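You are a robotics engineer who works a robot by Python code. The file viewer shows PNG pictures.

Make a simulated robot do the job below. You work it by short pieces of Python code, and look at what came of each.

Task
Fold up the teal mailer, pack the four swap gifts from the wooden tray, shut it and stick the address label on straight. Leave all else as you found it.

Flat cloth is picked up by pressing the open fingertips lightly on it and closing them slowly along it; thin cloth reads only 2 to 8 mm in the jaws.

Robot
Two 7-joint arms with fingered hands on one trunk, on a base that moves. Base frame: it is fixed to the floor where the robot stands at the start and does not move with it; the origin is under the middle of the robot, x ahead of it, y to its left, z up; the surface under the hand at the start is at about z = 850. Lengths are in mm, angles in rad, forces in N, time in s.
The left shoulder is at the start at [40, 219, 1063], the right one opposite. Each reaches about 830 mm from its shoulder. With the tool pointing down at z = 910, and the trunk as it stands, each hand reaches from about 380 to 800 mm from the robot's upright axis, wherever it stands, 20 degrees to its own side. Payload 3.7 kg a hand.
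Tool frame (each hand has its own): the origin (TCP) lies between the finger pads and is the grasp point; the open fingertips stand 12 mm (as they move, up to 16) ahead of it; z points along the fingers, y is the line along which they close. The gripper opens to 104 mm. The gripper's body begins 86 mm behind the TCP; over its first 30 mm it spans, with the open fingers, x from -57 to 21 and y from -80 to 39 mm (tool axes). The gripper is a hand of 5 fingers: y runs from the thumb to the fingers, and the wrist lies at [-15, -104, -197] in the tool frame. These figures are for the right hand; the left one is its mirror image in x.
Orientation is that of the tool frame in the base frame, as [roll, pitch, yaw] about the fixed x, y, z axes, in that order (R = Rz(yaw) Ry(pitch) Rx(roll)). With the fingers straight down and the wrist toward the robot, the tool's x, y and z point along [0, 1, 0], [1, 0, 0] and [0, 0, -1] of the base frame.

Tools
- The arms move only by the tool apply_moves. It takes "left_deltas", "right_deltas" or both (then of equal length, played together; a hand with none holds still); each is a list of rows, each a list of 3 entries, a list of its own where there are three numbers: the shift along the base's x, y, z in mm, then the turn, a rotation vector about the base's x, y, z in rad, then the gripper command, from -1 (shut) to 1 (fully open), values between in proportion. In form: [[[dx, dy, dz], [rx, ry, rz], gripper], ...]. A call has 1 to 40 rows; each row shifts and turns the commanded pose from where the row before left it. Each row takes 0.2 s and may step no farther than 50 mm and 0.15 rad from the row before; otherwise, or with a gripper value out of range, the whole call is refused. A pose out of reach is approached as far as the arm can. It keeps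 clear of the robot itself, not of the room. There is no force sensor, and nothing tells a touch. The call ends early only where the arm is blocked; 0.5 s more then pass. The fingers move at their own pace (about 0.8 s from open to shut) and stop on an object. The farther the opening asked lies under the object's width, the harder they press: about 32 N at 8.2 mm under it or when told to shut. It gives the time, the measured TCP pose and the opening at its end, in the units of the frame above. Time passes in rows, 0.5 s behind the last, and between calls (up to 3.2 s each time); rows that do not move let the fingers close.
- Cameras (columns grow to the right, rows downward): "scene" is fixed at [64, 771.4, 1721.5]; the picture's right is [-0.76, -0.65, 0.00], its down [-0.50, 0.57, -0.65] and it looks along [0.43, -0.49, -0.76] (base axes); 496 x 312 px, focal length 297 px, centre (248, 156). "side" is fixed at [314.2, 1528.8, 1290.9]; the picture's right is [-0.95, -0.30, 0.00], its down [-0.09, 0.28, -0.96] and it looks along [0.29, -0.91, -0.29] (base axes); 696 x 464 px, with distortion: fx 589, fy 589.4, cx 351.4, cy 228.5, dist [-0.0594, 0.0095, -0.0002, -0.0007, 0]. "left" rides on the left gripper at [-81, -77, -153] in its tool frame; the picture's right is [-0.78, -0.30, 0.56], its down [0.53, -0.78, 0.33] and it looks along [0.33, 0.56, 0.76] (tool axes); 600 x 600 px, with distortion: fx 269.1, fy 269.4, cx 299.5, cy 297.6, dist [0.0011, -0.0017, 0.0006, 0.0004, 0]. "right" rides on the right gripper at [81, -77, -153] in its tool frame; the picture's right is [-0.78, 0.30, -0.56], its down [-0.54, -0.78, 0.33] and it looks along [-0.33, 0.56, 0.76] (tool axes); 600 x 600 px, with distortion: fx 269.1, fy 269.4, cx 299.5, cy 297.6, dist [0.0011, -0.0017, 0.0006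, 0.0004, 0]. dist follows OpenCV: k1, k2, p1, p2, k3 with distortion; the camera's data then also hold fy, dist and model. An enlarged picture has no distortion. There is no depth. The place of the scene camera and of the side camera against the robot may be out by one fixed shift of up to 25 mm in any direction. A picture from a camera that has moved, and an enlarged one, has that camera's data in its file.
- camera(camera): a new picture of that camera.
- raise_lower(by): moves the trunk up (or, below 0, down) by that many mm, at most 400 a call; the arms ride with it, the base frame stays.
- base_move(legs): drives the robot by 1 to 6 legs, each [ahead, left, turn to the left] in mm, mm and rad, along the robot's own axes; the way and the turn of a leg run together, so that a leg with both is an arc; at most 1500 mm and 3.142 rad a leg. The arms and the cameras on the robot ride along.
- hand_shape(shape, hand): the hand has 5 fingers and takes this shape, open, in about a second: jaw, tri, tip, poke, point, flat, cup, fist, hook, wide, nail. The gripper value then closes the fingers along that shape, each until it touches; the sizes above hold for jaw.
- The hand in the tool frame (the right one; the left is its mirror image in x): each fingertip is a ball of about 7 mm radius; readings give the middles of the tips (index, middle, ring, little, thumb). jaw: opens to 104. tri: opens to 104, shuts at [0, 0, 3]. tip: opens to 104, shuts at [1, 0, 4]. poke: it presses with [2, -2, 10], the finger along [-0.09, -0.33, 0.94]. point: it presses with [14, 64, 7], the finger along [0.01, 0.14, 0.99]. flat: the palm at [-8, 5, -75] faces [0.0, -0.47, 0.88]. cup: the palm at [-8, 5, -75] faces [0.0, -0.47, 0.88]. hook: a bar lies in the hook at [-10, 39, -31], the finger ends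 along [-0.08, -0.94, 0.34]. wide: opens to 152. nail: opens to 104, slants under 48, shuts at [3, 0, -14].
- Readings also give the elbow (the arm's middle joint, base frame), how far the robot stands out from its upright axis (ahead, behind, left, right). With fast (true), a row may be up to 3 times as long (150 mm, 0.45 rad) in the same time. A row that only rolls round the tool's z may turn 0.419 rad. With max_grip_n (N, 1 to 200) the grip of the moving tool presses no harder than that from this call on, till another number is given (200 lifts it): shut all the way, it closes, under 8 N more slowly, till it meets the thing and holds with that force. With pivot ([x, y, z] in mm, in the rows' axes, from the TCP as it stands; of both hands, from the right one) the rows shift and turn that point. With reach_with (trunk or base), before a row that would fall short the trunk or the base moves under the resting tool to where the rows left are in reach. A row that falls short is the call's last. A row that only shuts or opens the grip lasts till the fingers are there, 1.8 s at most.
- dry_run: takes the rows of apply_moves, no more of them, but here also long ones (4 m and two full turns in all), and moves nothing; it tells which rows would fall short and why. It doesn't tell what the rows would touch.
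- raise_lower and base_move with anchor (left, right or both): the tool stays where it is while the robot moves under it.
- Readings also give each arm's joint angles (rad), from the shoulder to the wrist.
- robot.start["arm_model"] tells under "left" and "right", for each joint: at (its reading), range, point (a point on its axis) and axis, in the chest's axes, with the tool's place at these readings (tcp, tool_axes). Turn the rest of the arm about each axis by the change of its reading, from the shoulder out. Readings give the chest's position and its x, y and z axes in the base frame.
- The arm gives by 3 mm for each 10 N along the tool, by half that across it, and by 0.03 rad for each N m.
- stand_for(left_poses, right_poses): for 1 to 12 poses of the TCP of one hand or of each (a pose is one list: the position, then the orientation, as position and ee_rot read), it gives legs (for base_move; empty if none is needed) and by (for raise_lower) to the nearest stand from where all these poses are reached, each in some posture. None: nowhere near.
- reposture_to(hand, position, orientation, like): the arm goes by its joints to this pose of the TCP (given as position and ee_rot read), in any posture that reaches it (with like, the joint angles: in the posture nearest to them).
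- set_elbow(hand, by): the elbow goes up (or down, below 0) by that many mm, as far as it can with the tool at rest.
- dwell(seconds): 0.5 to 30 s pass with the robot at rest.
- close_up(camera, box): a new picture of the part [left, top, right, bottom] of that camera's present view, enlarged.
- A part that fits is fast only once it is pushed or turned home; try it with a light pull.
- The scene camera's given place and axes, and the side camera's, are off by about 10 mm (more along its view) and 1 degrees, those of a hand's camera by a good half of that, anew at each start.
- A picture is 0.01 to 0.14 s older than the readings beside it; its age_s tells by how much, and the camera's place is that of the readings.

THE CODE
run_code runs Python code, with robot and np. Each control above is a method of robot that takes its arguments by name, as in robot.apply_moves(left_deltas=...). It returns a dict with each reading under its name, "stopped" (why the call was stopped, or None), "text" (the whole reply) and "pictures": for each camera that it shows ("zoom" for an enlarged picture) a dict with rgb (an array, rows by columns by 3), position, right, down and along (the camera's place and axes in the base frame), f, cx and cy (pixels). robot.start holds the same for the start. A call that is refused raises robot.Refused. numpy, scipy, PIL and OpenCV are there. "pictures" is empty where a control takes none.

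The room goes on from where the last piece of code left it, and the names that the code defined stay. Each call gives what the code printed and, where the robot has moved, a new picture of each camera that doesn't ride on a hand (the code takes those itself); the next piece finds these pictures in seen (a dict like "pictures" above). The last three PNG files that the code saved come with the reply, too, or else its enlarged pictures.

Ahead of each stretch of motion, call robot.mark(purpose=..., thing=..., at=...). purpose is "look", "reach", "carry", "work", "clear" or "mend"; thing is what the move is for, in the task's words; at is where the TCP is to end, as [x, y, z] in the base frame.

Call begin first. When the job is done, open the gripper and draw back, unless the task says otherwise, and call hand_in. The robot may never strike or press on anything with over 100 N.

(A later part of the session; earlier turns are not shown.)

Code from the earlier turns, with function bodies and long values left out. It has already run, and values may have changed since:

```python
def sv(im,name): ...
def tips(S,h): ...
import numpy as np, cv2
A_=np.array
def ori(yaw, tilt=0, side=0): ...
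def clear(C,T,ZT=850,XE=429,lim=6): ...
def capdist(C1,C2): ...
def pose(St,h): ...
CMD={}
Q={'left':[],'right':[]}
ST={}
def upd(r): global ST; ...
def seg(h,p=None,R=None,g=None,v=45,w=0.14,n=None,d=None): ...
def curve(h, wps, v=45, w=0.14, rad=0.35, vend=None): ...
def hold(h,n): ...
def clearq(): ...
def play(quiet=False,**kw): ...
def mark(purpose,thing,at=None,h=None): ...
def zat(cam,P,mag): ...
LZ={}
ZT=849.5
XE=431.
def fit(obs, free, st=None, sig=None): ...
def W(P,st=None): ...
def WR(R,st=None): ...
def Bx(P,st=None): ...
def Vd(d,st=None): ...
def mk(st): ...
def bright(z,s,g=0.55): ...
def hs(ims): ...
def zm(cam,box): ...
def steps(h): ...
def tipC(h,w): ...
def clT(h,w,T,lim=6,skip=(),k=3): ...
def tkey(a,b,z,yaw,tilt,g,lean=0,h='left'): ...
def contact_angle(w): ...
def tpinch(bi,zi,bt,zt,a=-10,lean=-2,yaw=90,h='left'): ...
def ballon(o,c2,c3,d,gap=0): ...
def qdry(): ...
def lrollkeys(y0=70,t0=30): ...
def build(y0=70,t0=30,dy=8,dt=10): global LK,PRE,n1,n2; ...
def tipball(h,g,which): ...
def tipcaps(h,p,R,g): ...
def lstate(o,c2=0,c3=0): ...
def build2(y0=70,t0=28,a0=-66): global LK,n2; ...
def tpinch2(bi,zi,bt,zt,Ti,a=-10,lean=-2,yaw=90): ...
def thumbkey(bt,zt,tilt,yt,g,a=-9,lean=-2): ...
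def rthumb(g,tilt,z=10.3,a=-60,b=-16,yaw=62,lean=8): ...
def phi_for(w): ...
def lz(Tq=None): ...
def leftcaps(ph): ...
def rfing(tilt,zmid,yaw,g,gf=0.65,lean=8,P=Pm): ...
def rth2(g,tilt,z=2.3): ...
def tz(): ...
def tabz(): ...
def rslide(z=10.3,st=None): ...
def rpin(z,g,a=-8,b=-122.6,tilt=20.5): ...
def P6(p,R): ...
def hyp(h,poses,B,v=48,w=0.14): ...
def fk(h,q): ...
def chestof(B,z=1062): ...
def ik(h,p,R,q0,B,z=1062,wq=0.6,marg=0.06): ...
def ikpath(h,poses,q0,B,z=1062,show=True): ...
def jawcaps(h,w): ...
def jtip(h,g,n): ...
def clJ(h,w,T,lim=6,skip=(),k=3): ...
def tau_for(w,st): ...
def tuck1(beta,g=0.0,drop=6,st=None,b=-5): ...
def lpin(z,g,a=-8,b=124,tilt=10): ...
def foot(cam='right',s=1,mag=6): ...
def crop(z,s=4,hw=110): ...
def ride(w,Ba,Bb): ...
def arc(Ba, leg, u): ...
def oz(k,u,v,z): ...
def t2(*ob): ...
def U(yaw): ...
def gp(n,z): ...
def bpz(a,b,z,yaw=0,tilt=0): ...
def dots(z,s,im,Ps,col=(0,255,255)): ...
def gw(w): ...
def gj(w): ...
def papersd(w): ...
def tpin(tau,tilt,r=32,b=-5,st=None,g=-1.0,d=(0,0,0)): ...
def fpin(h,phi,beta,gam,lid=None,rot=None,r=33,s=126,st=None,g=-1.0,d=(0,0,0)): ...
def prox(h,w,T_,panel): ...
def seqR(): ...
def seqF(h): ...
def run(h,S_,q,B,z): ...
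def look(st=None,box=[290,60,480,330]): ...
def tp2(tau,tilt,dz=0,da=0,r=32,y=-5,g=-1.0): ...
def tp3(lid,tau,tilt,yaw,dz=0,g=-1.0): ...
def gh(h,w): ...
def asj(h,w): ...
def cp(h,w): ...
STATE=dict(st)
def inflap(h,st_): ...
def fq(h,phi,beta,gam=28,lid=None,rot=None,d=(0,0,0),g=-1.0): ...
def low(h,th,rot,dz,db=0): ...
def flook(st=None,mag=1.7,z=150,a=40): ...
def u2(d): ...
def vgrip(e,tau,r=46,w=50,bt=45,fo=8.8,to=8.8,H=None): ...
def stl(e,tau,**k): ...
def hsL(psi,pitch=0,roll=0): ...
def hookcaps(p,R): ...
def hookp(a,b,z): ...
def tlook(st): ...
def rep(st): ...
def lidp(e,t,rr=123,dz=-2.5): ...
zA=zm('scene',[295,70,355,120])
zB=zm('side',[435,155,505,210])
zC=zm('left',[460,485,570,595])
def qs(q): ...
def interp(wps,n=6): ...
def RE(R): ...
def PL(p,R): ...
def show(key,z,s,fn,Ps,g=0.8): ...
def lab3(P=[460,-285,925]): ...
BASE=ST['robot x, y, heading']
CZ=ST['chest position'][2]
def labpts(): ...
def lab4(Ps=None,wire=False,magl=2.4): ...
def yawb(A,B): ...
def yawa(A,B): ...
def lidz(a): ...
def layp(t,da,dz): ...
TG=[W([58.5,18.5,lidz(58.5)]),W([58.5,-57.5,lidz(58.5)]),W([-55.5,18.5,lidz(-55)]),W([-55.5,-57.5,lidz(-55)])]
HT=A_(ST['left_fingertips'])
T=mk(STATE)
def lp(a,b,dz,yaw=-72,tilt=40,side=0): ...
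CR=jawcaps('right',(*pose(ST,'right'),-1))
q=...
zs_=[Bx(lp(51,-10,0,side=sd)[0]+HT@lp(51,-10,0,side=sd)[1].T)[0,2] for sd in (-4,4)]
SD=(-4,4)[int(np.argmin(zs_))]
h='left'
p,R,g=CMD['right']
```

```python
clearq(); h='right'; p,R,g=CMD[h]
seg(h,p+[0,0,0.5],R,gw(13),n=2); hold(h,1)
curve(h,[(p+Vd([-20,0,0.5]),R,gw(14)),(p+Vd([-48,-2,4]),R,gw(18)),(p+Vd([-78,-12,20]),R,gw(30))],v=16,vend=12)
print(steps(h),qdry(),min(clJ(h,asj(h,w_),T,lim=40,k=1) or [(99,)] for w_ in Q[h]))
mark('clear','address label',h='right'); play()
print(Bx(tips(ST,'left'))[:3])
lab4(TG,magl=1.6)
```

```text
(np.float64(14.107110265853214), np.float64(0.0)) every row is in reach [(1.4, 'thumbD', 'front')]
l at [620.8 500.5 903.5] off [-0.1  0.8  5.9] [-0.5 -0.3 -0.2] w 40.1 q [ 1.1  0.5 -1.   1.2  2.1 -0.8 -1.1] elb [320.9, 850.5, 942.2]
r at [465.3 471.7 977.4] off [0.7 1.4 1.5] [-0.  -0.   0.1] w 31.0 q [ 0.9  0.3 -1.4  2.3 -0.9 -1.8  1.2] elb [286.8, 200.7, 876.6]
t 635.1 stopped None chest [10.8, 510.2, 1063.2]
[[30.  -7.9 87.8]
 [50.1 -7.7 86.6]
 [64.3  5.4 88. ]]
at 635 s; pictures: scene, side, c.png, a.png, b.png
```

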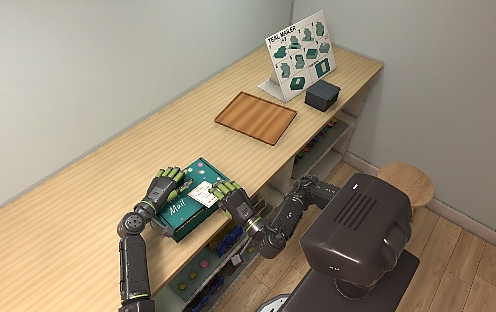

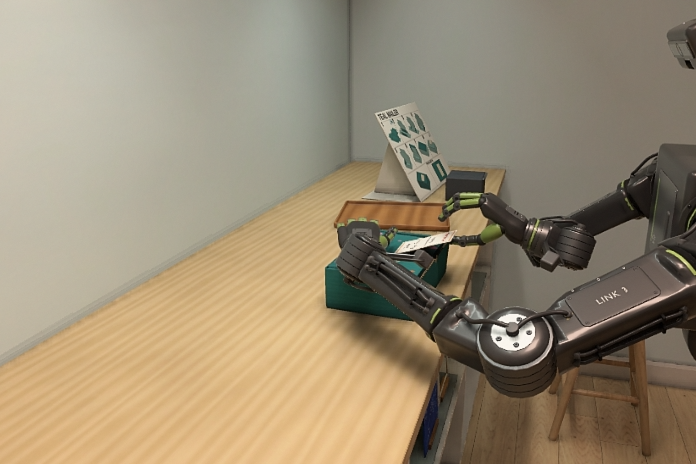

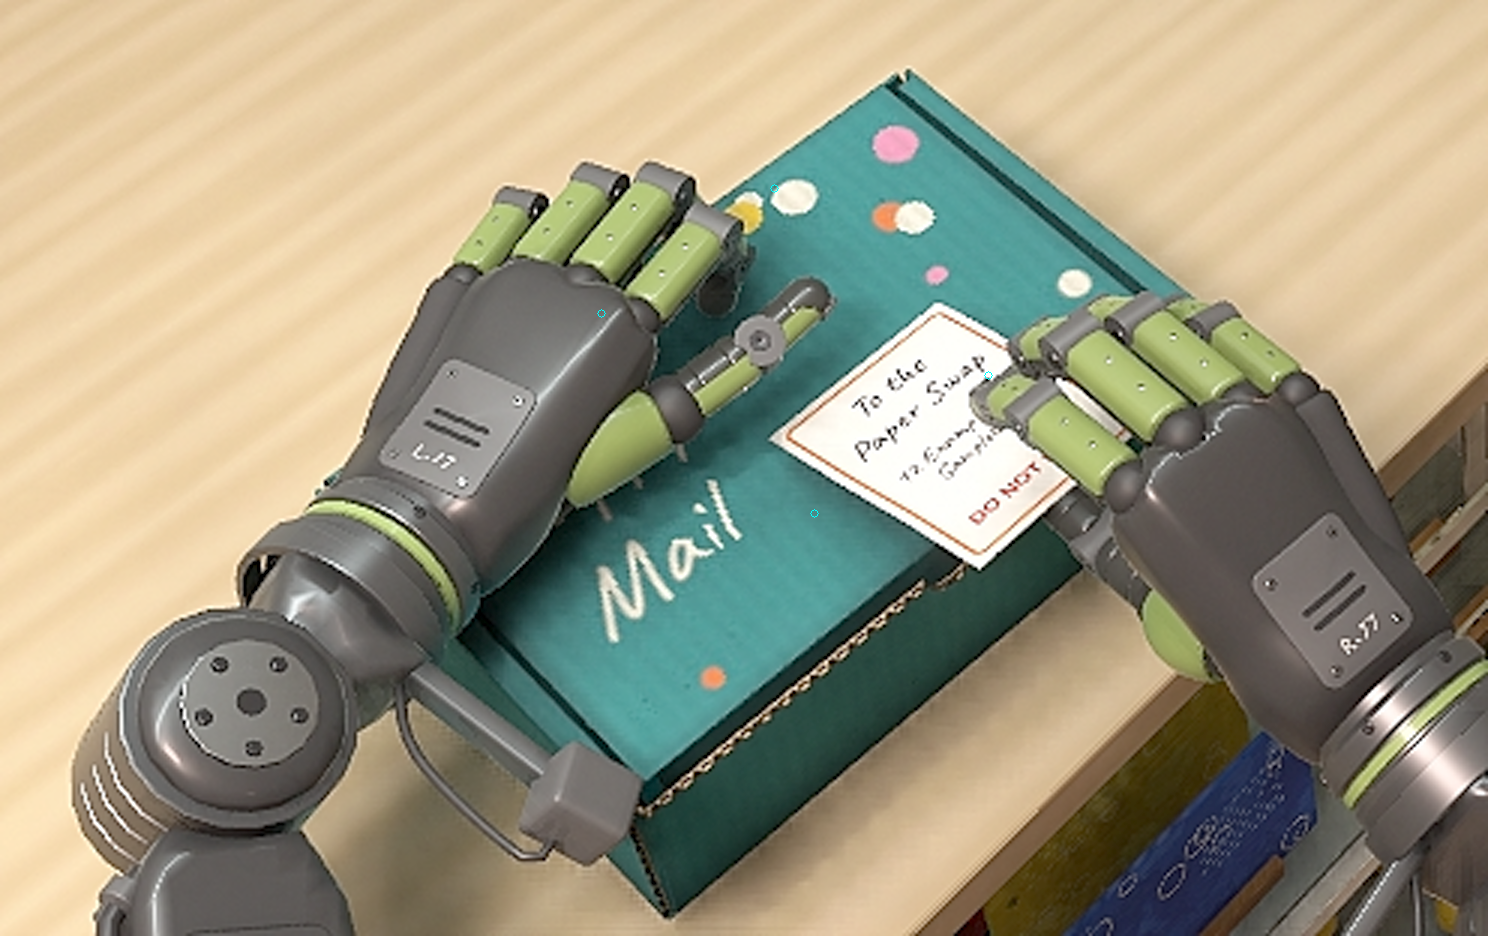

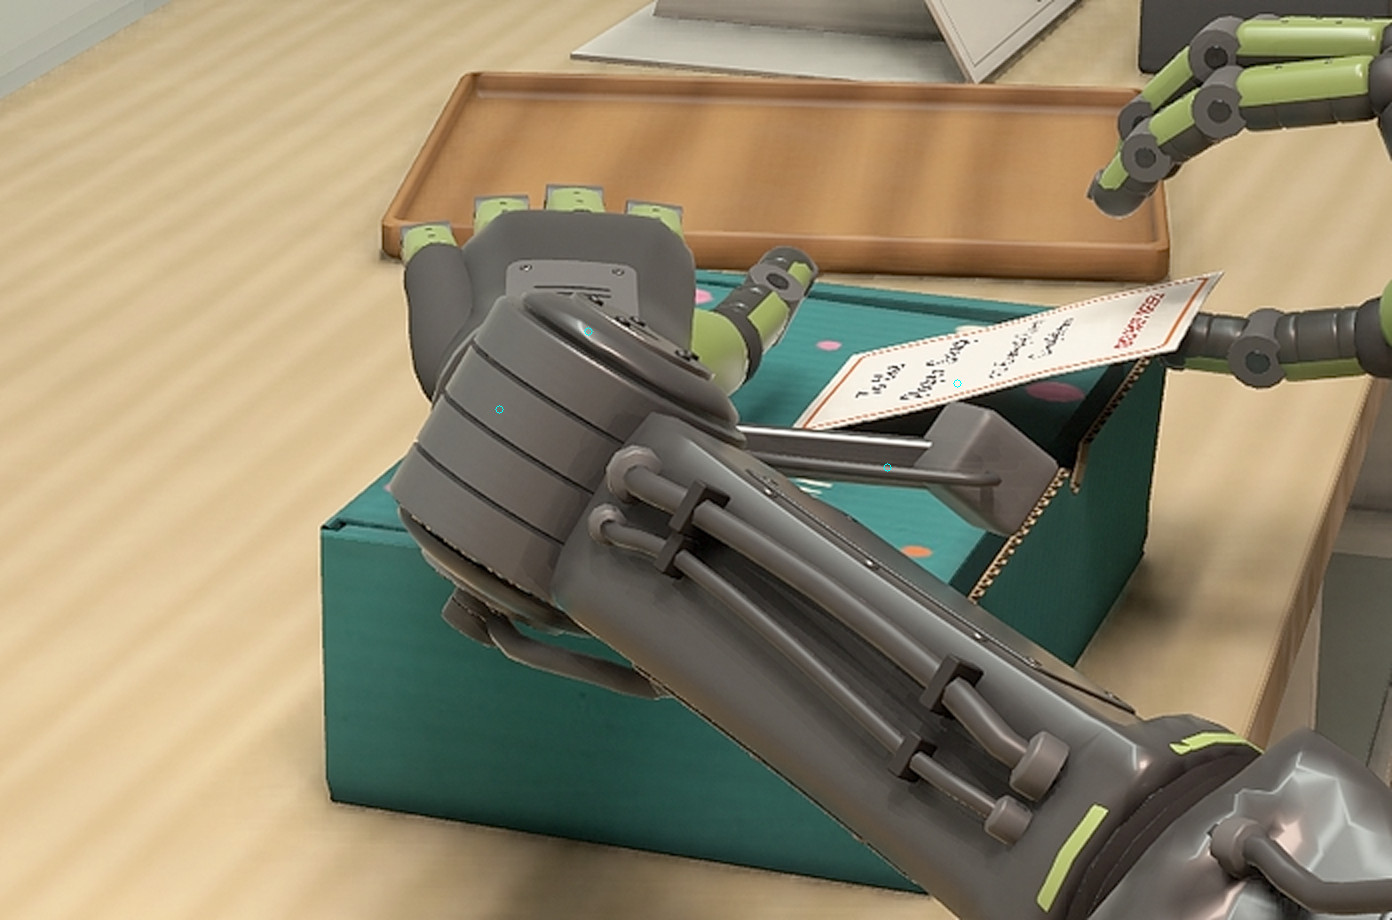

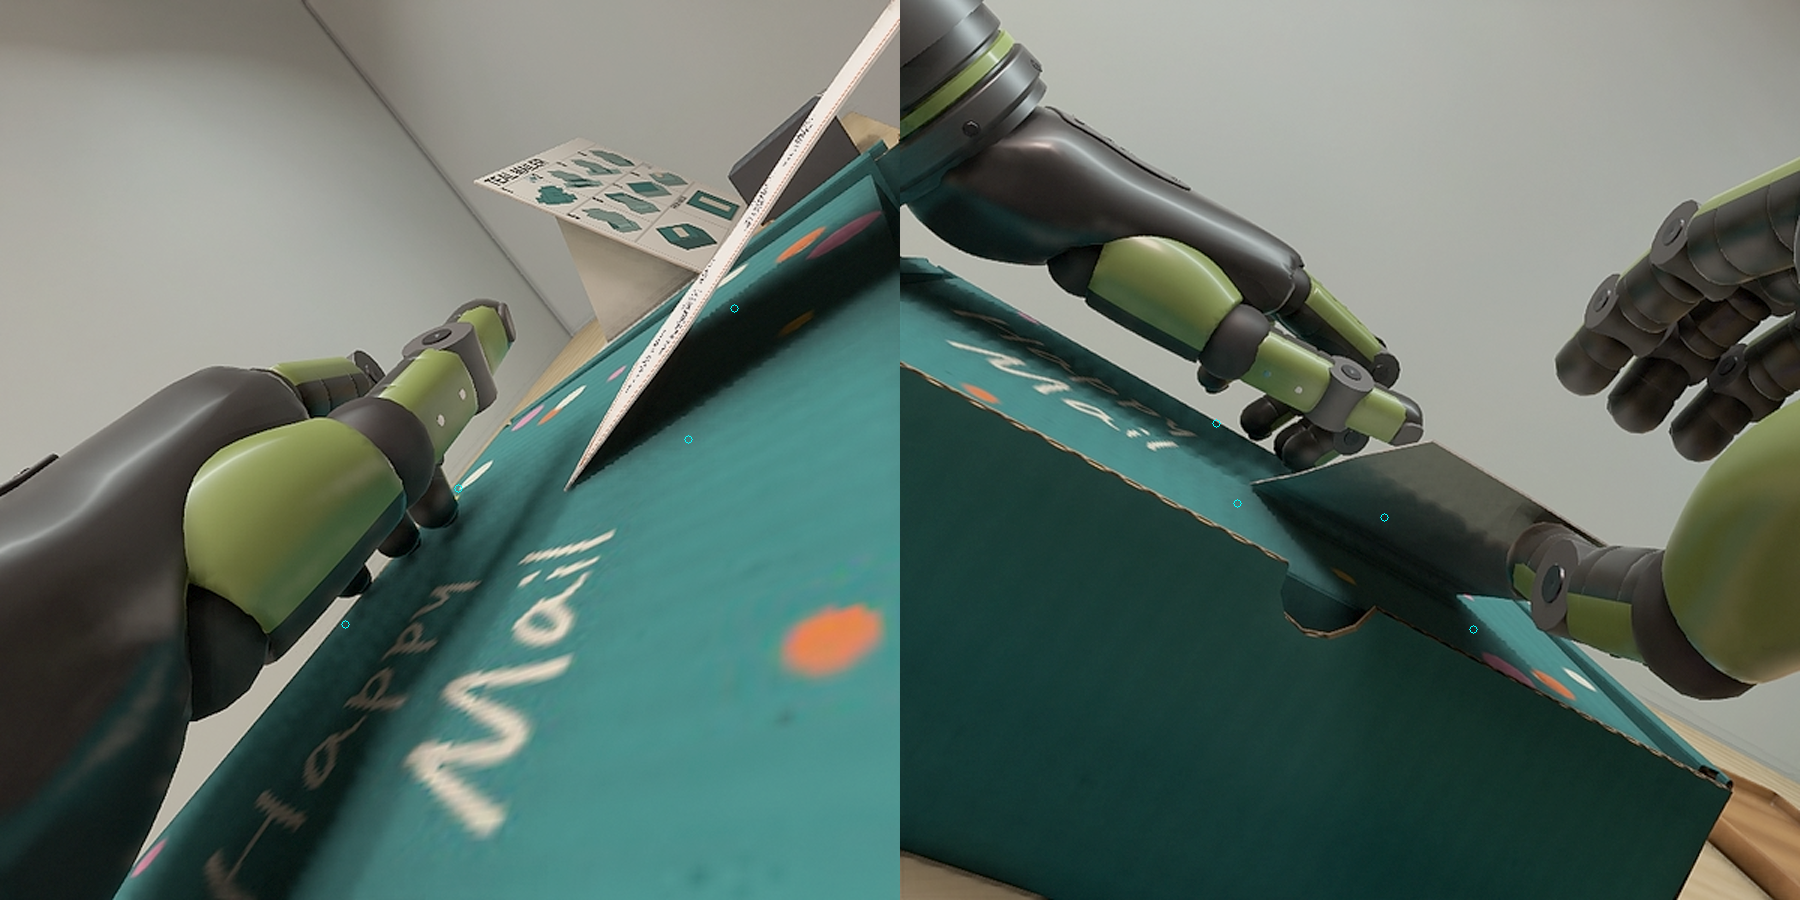

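```python
pts={'FL':t2(('s',769,438),('l',567,491),('r',353,485)),'FR':t2(('s',938,303),('z1',856,353)),'NL':t2(('s',977,569),('z1',1178,351),('r',533,441))}
th=tips(ST,'right')[4]
for k,(P,e) in pts.items(): print(k,Bx(P),e)
FL_,FR_,NL_=[pts[k][0] for k in('FL','FR','NL')]
ex=(FL_-NL_); print('len',np.linalg.norm(ex)); ex/=np.linalg.norm(ex); ey=FL_-FR_; ey-=ex*(ey@ex); ey/=np.linalg.norm(ey); ez=np.cross(ex,ey)
print('thumb in label frame (from near-left corner)',(th-NL_)@ex,(th-NL_)@ey,(th-NL_)@ez,Bx(th))
print('box',Bx(oz('s',668,918,ZT)),Bx(oz('z1',330,800,ZT)),Bx(oz('s',886,83,927.3)))
zA=zat('side',th+[15,0,0],10); sv(bright(zA,1.8,0.7),'a.png')
zB=zat('right',th+[5,0,5],5); sv(bright(zB,1.6,0.5),'b.png')
zC=zat('left',th+[15,0,0],3); sv(bright(zC,1.6,0.6),'c.png')
print(ST['right_fingertips'],ST['left_fingertips'])
```

```text
FL [-23.1  10.6  75.2] 0.8
FR [-22.9 -64.2  77.6] 0.3
NL [-131.3    9.1  112.8] 1.0
len 114.52589226895374
thumb in label frame (from near-left corner) 6.580839589943007 -38.04017681624879 -5.833336198051597 [-126.1  -29.   106.1]
box [-96.3 126.    0. ] [ 67.5 123.5   0. ] [  66.9 -116.8   77.8]
Traceback (most recent call last):
  File "code397", line 8, in <module>
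    zA=zat('side',th+[15,0,0],10); sv(bright(zA,1.8,0.7),'a.png')
TypeError: 'int' object is not subscriptable
at 635 s; pictures: none, as the robot has not moved
```

```python
zA=zm('side',[425,215,485,260]); sv(bright(zA,1.8,0.7),'a.png')
zB=zat('right',th+[5,0,5],5); sv(bright(zB,1.6,0.5),'b.png')
zC=zm('left',[380,40,600,260]); sv(bright(zC,1.6,0.6),'c.png')
print(ST['right_fingertips'],ST['left_fingertips'])
```

```text
[[5.9, 21.9, 3.6], [-11.2, 21.7, 4.1], [-28.0, 21.9, 1.4], [-41.4, 24.6, -12.4], [-0.2, -22.7, 2.4]] [[-7.8, 32.6, -17.2], [11.0, 36.3, -11.1], [28.9, 31.0, -16.2], [46.9, 20.9, -29.8], [-49.0, 49.2, -41.9]]
at 635 s; pictures: a.png, b.png, c.png
```

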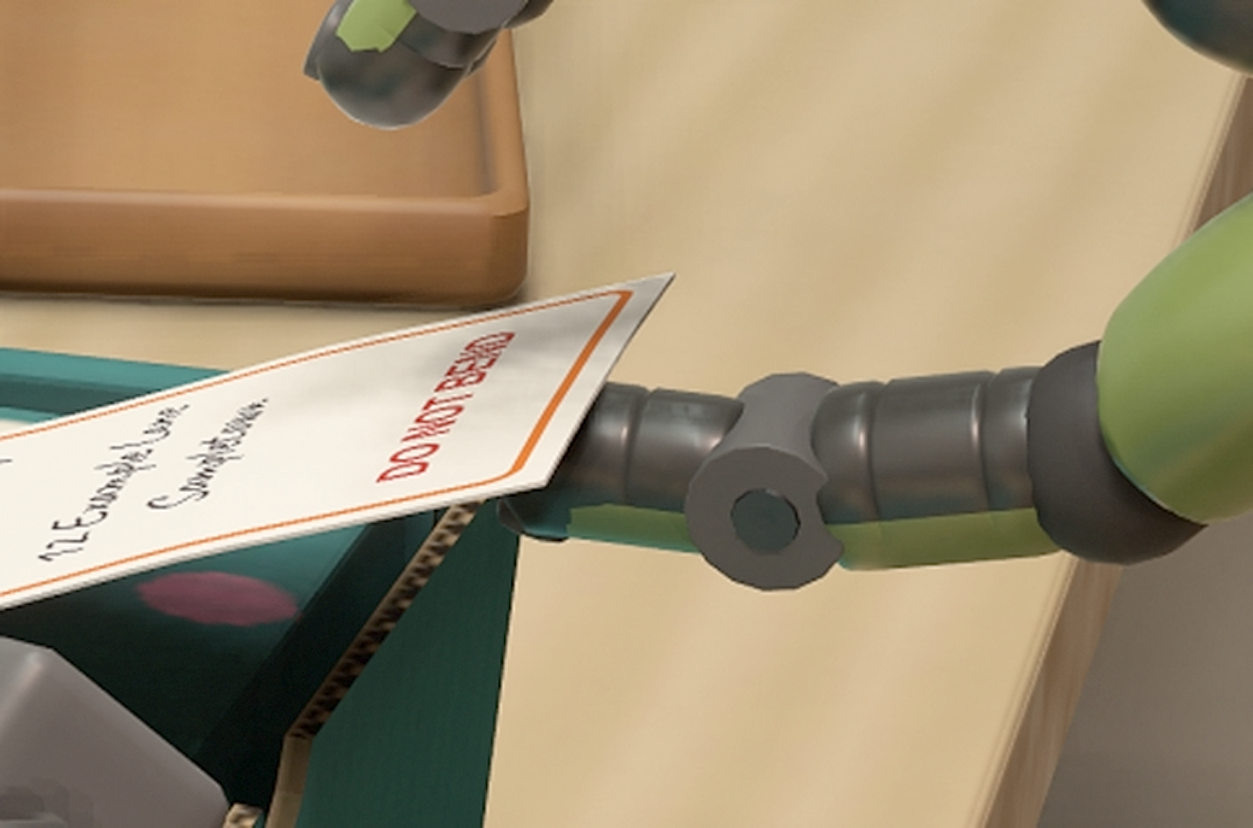

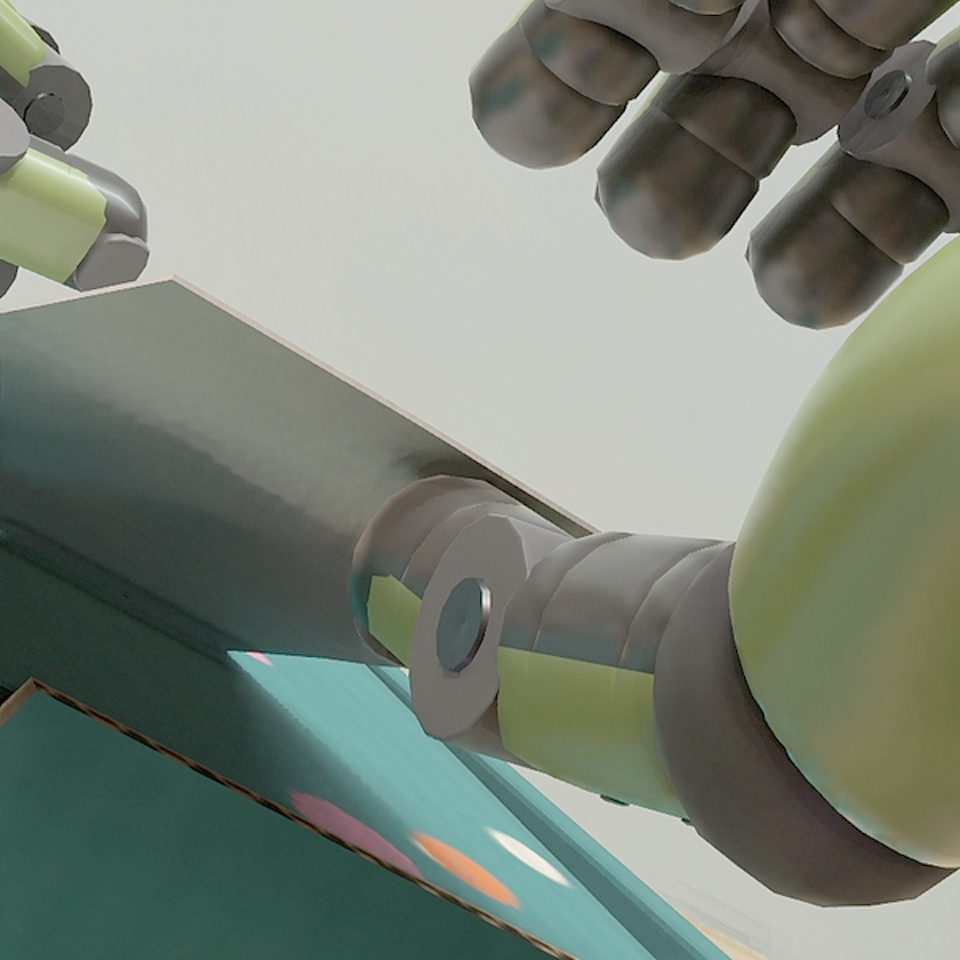

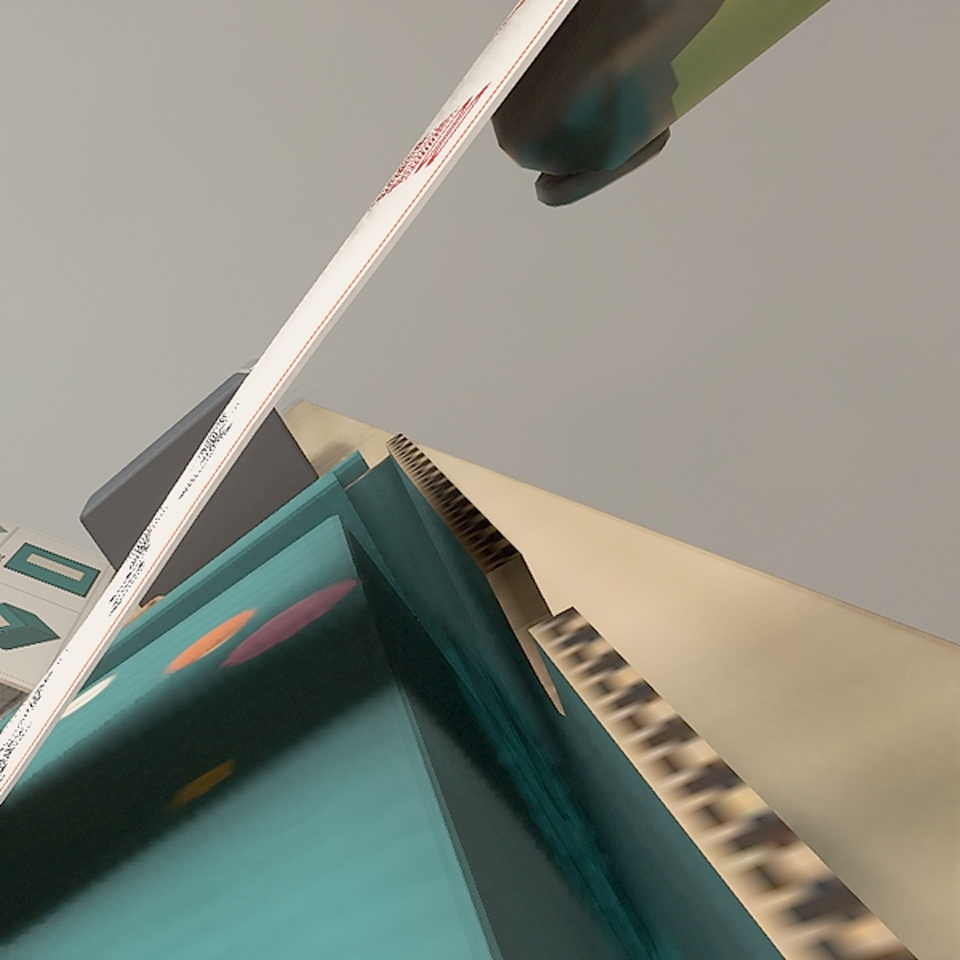

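```python
zC=zat('left',(FL_+NL_)/2,1.5); s_=1.6; im=bright(zC,s_,0.7)
line=[FL_+(NL_-FL_)*u for u in np.linspace(0,1,13)]
sv(dots(zC,s_,im,line),'c.png')
zA=zm('side',[385,220,470,265]); line2=line+[FR_+(NL_-FL_)*u for u in np.linspace(0,1,13)]
sv(dots(zA,2.0,bright(zA,2.0,0.7),line2),'a.png')
zB=zat('right',(FL_+NL_)/2,3.5); sv(dots(zB,1.6,bright(zB,1.6,0.5),line2),'b.png')
```

```text
at 635 s; pictures: c.png, a.png, b.png
```

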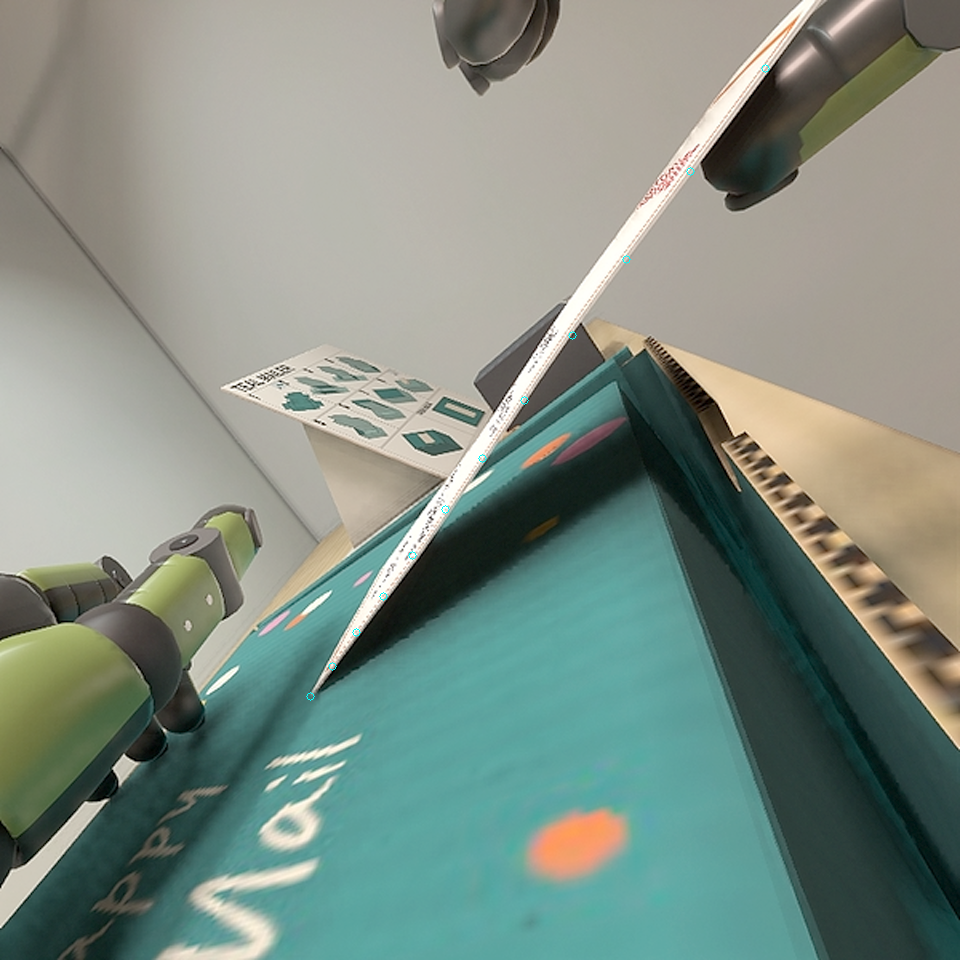

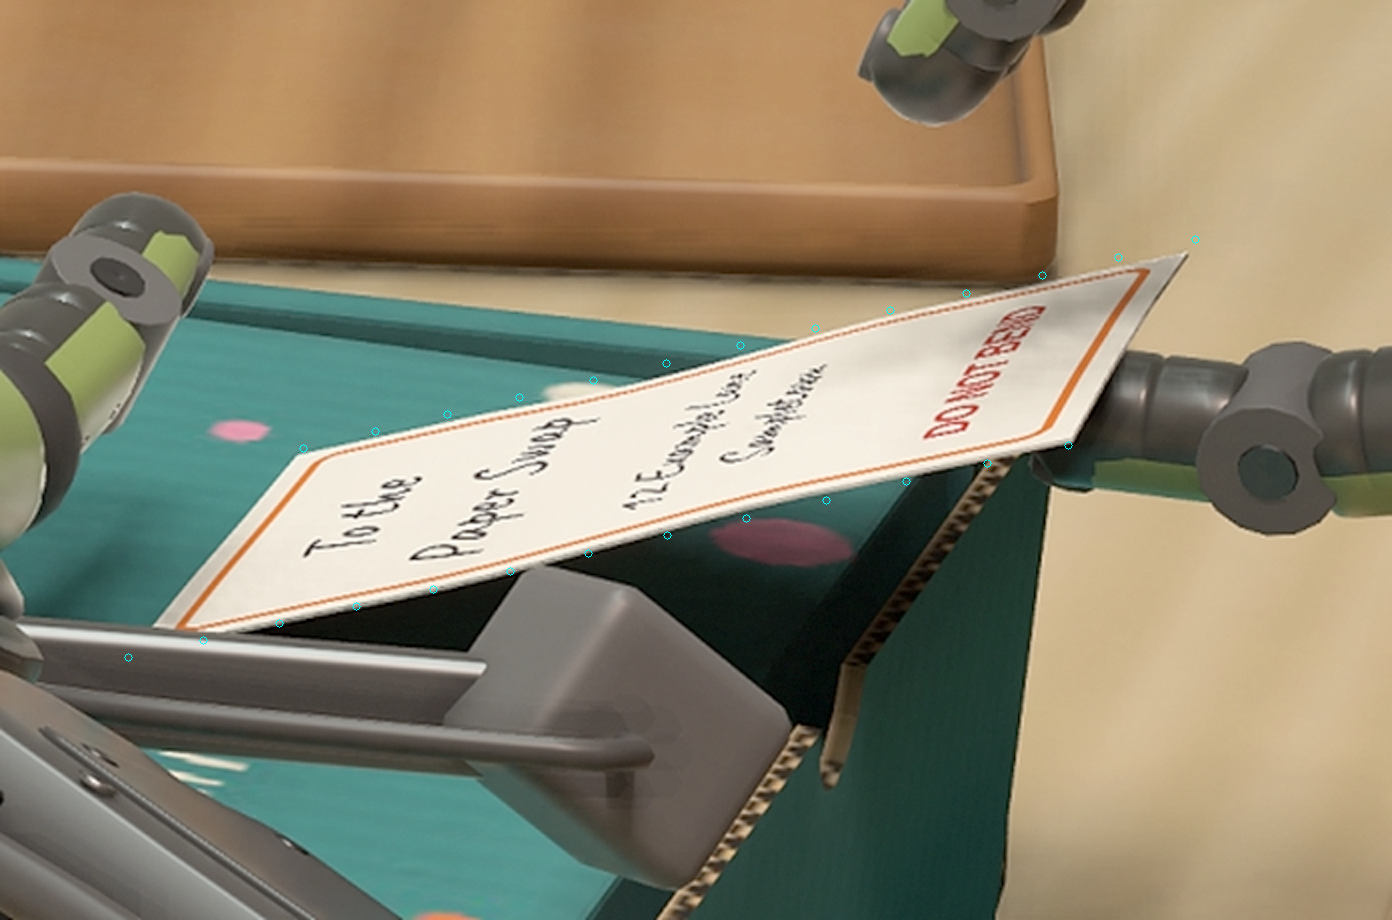

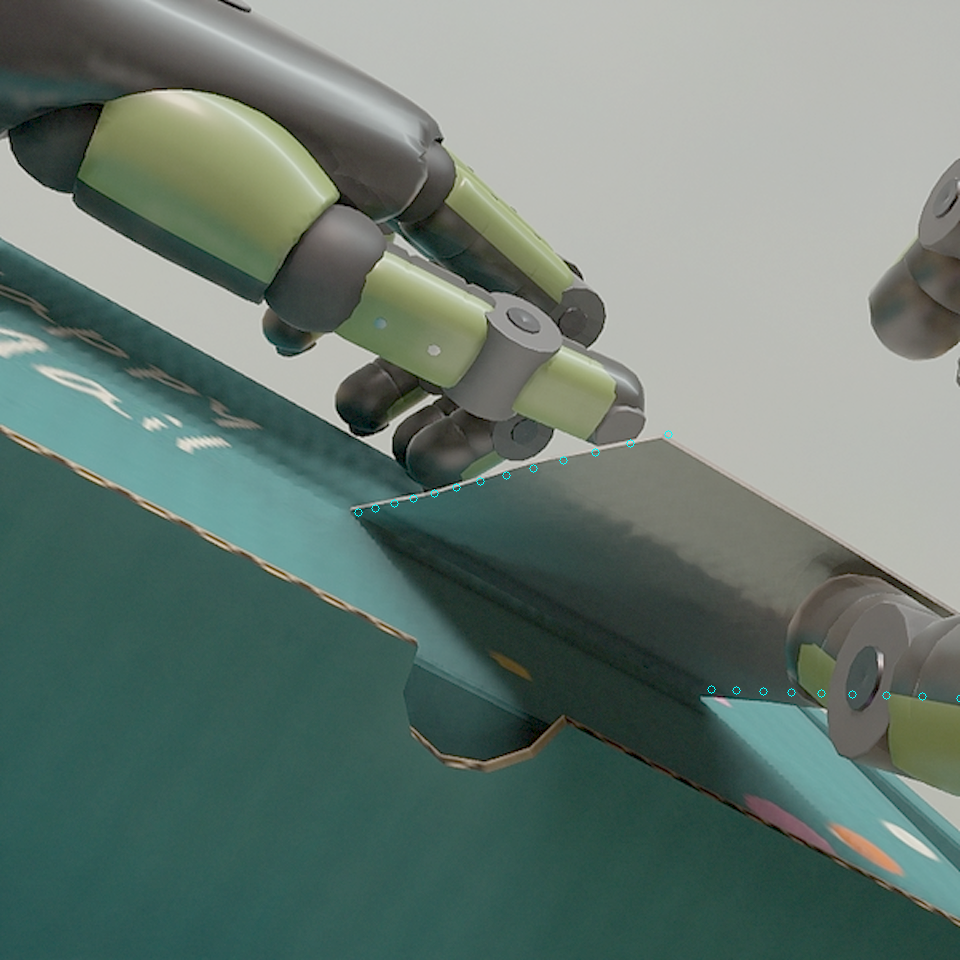

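```python
LZ['A']=(zA,2.0); LZ['R']=(zB,1.6)
Dj,e=t2(('A',1268,472),('R',865,678)); pR,RR=pose(ST,'right'); print('D joint',Bx(Dj),e,'tool',(Dj-pR)@RR,'tip tool',ST['right_fingertips'][4])
print([ (c[0],c[1].round(1),c[2].round(1),c[3]) for c in jawcaps('right',(np.zeros(3),np.eye(3),gj(31))) if 'thumb' in c[0]])
print([ (c[0],c[1].round(1),c[2].round(1),c[3]) for c in jawcaps('right',(np.zeros(3),np.eye(3),gj(13))) if 'thumb' in c[0]])
print('notch corners',Bx(t2(('A',812,735),('R',413,643))[0]),Bx(t2(('A',858,665),('R',568,718))[0]))
print(CMD['right'][0],Bx(CMD['right'][0]),Bx(pR))
```

```text
D joint [-149.   -17.8  102.5] 0.6 tool [ 10.3 -35.  -17.7] tip tool [-0.2, -22.7, 2.4]
[('thumb', array([  0. , -23.2,   2.7]), array([  0. , -35.2, -16.5]), 7.5), ('thumbD', array([  0. , -35.2, -16.5]), array([  0. , -38.9, -52.9]), 9.5), ('thumbB', array([  0. , -38.6, -65.5]), array([  0., -38., -95.]), 16.0)]
[('thumb', array([  0. , -14.4,   2.9]), array([  0. , -28.1, -15.6]), 7.5), ('thumbD', array([  0. , -28.1, -15.6]), array([  0. , -35.1, -52.2]), 9.5), ('thumbB', array([  0., -36., -65.]), array([  0., -38., -95.]), 16.0)]
notch corners [-104.5   13.2   76.2] [-104.7   -9.3   77. ]
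[464.6 470.3 975.9] [-120.   -30.2  126.4] [-119.4  -28.8  127.9]
at 635 s; pictures: none, as the robot has not moved
```

```python
st=fit([('s',668,918,'outL',-83,125.7,-1.5),('z1',330,800,'outL',83,125.7,-1.5),('s',886,83,'lid',156.4,-114.5,-1.5),('s',651,781,'lid',315.4,114.5,-1.5),('s',643,809,'front',-156.4,122.6,0),('z1',1143,556,'outR',-83,-125.7,-1.5)],['x','y','yaw'],STATE)
STATE.update(st); T=mk(STATE)
clearq()
pl,Rl,_=CMD['left']; RF=ori(-72,42); ft=A_([11,105,-20.])
pF=W(A_([42,70,150.])-RF@ft); print(Bx(pl),Bx(pF))
curve('left',[(pl+[0,0,22],Rl,1.0),(pF,WR(RF),1.0)],v=30,w=0.1,vend=12)
p,R,g=CMD['right']; seg('right',p-14*R[:,1],R,gw(4),n=4); seg('right',p-16*R[:,1],R,-1.0,n=1); hold('right',1)
print(steps('left'),steps('right'),qdry(),min(clJ('right',asj('right',w_),T,lim=40,k=1) or [(99,)] for w_ in Q['right']))
print([[(round(float(a),1),b,c) for a,b,c in clear(hookcaps(w_[0],w_[1]),T,ZT,XE,lim=18)][:1] for w_ in Q['left']])
```

```text
{'x': 570.3, 'y': 494.0, 'yaw': -3.2} res [1.1 1.3 0.8 1.5 0.5 1.5]
[50.2  8.6 48.1] [ 11.6 128.1  64.9]
(np.float64(27.532876182972107), np.float64(0.017558034456097982)) (np.float64(3.5000000000000524), np.float64(0.0)) every row is in reach [(28.2, 'thumb', 'front')]
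[[(16.7, 'middle', 'lid')], [(15.9, 'middle', 'lid')], [(15.0, 'middle', 'lid')], [(14.2, 'middle', 'lid')], [(12.9, 'ring', 'spL')], [(12.0, 'ring', 'spL')]]
at 635 s; pictures: scene, side
```

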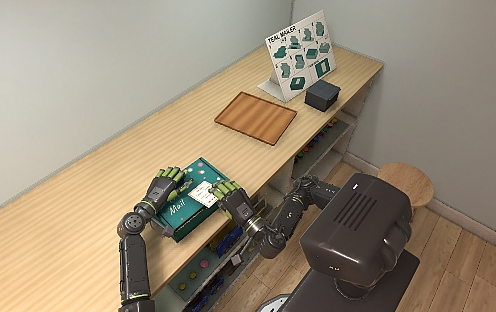

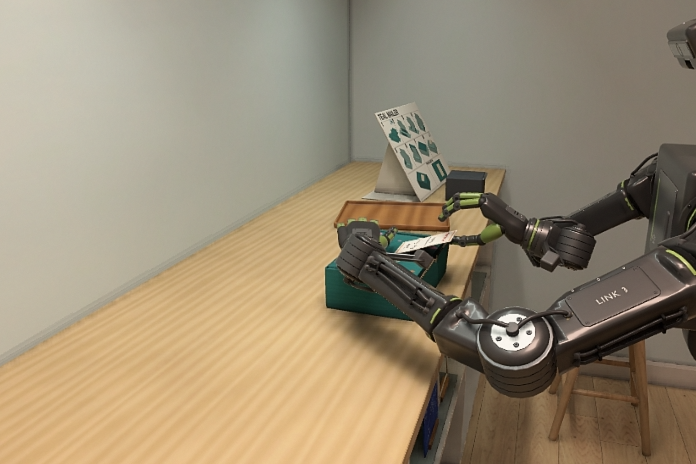

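```python
Q['left']=[(w_[0]+[0,0,8*min(1,(i+1)/3)],w_[1],w_[2]) for i,w_ in enumerate(Q['left'])]
mark('mend','address label',h='right'); play(max_grip_n=3)
r=robot.hand_shape(shape='flat',hand='left'); upd(r); CMD['left']=(CMD['left'][0],CMD['left'][1],1.0)
print(ST['left_fingertips'],Bx(tips(ST,'left'))); print(ST['right_fingertips'])
TG=[W([58.5,18.5,lidz(58.5)]),W([58.5,-57.5,lidz(58.5)]),W([-55.5,18.5,lidz(-55)]),W([-55.5,-57.5,lidz(-55)])]
def lab5(Ps=None,P=None,magl=1.8,magr=2.0):
    Ps=TG if Ps is None else Ps; P=W([-15,-15,90]) if P is None else P
    zs=zm('scene',[132,152,242,247]); z1=zm('side',[320,200,470,325]); zl=zat('left',P,magl); zr=zat('right',P,magr)
    ims=[]
    for k,z,s in (('s',zs,3.0),('z1',z1,2.0),('l',zl,1.5),('r',zr,1.5)):
        LZ[k]=(z,s); im=bright(z,s,0.7); ims.append(dots(z,s,im,Ps) if len(Ps) else im)
    sv(ims[0],'c.png'); sv(ims[1],'a.png'); sv(hs(ims[2:]),'b.png')
lab5(P=W([-45,-20,90]))
```

```text
l at [589.7 620.6 922.7] off [ 0.7 -0.6  0.3] [-0.1  0.1  0.1] w 40.1 q [ 1.   0.7 -0.8  1.3  2.3 -1.  -1.2] elb [277.1, 919.6, 945.5]
r at [457.1 472.3 961.8] off [-1.2  1.6  0.6] [-0.1  0.   0. ] w 15.0 q [ 0.8  0.3 -1.4  2.3 -1.  -1.7  1.1] elb [266.8, 199.3, 855.8]
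t 637.5 stopped None chest [12.7, 508.9, 1061.7]
[[-11.3, 92.8, -21.3], [11.1, 102.1, -14.1], [31.5, 93.3, -19.1], [53.9, 68.9, -29.8], [-42.6, 56.1, -46.3]] [[ 18.7  72.3 151.2]
 [ 43.7  68.1 152.1]
 [ 60.   83.8 149.8]
 [ 73.4 114.8 141.3]
 [-24.7 104.4 145.3]]
[[5.9, 11.5, 3.6], [-10.6, 11.1, 4.5], [-26.9, 8.1, 1.4], [-41.6, 9.0, -12.4], [-0.2, -9.6, 1.4]]
at 639 s; pictures: scene, side, c.png, a.png, b.png
```

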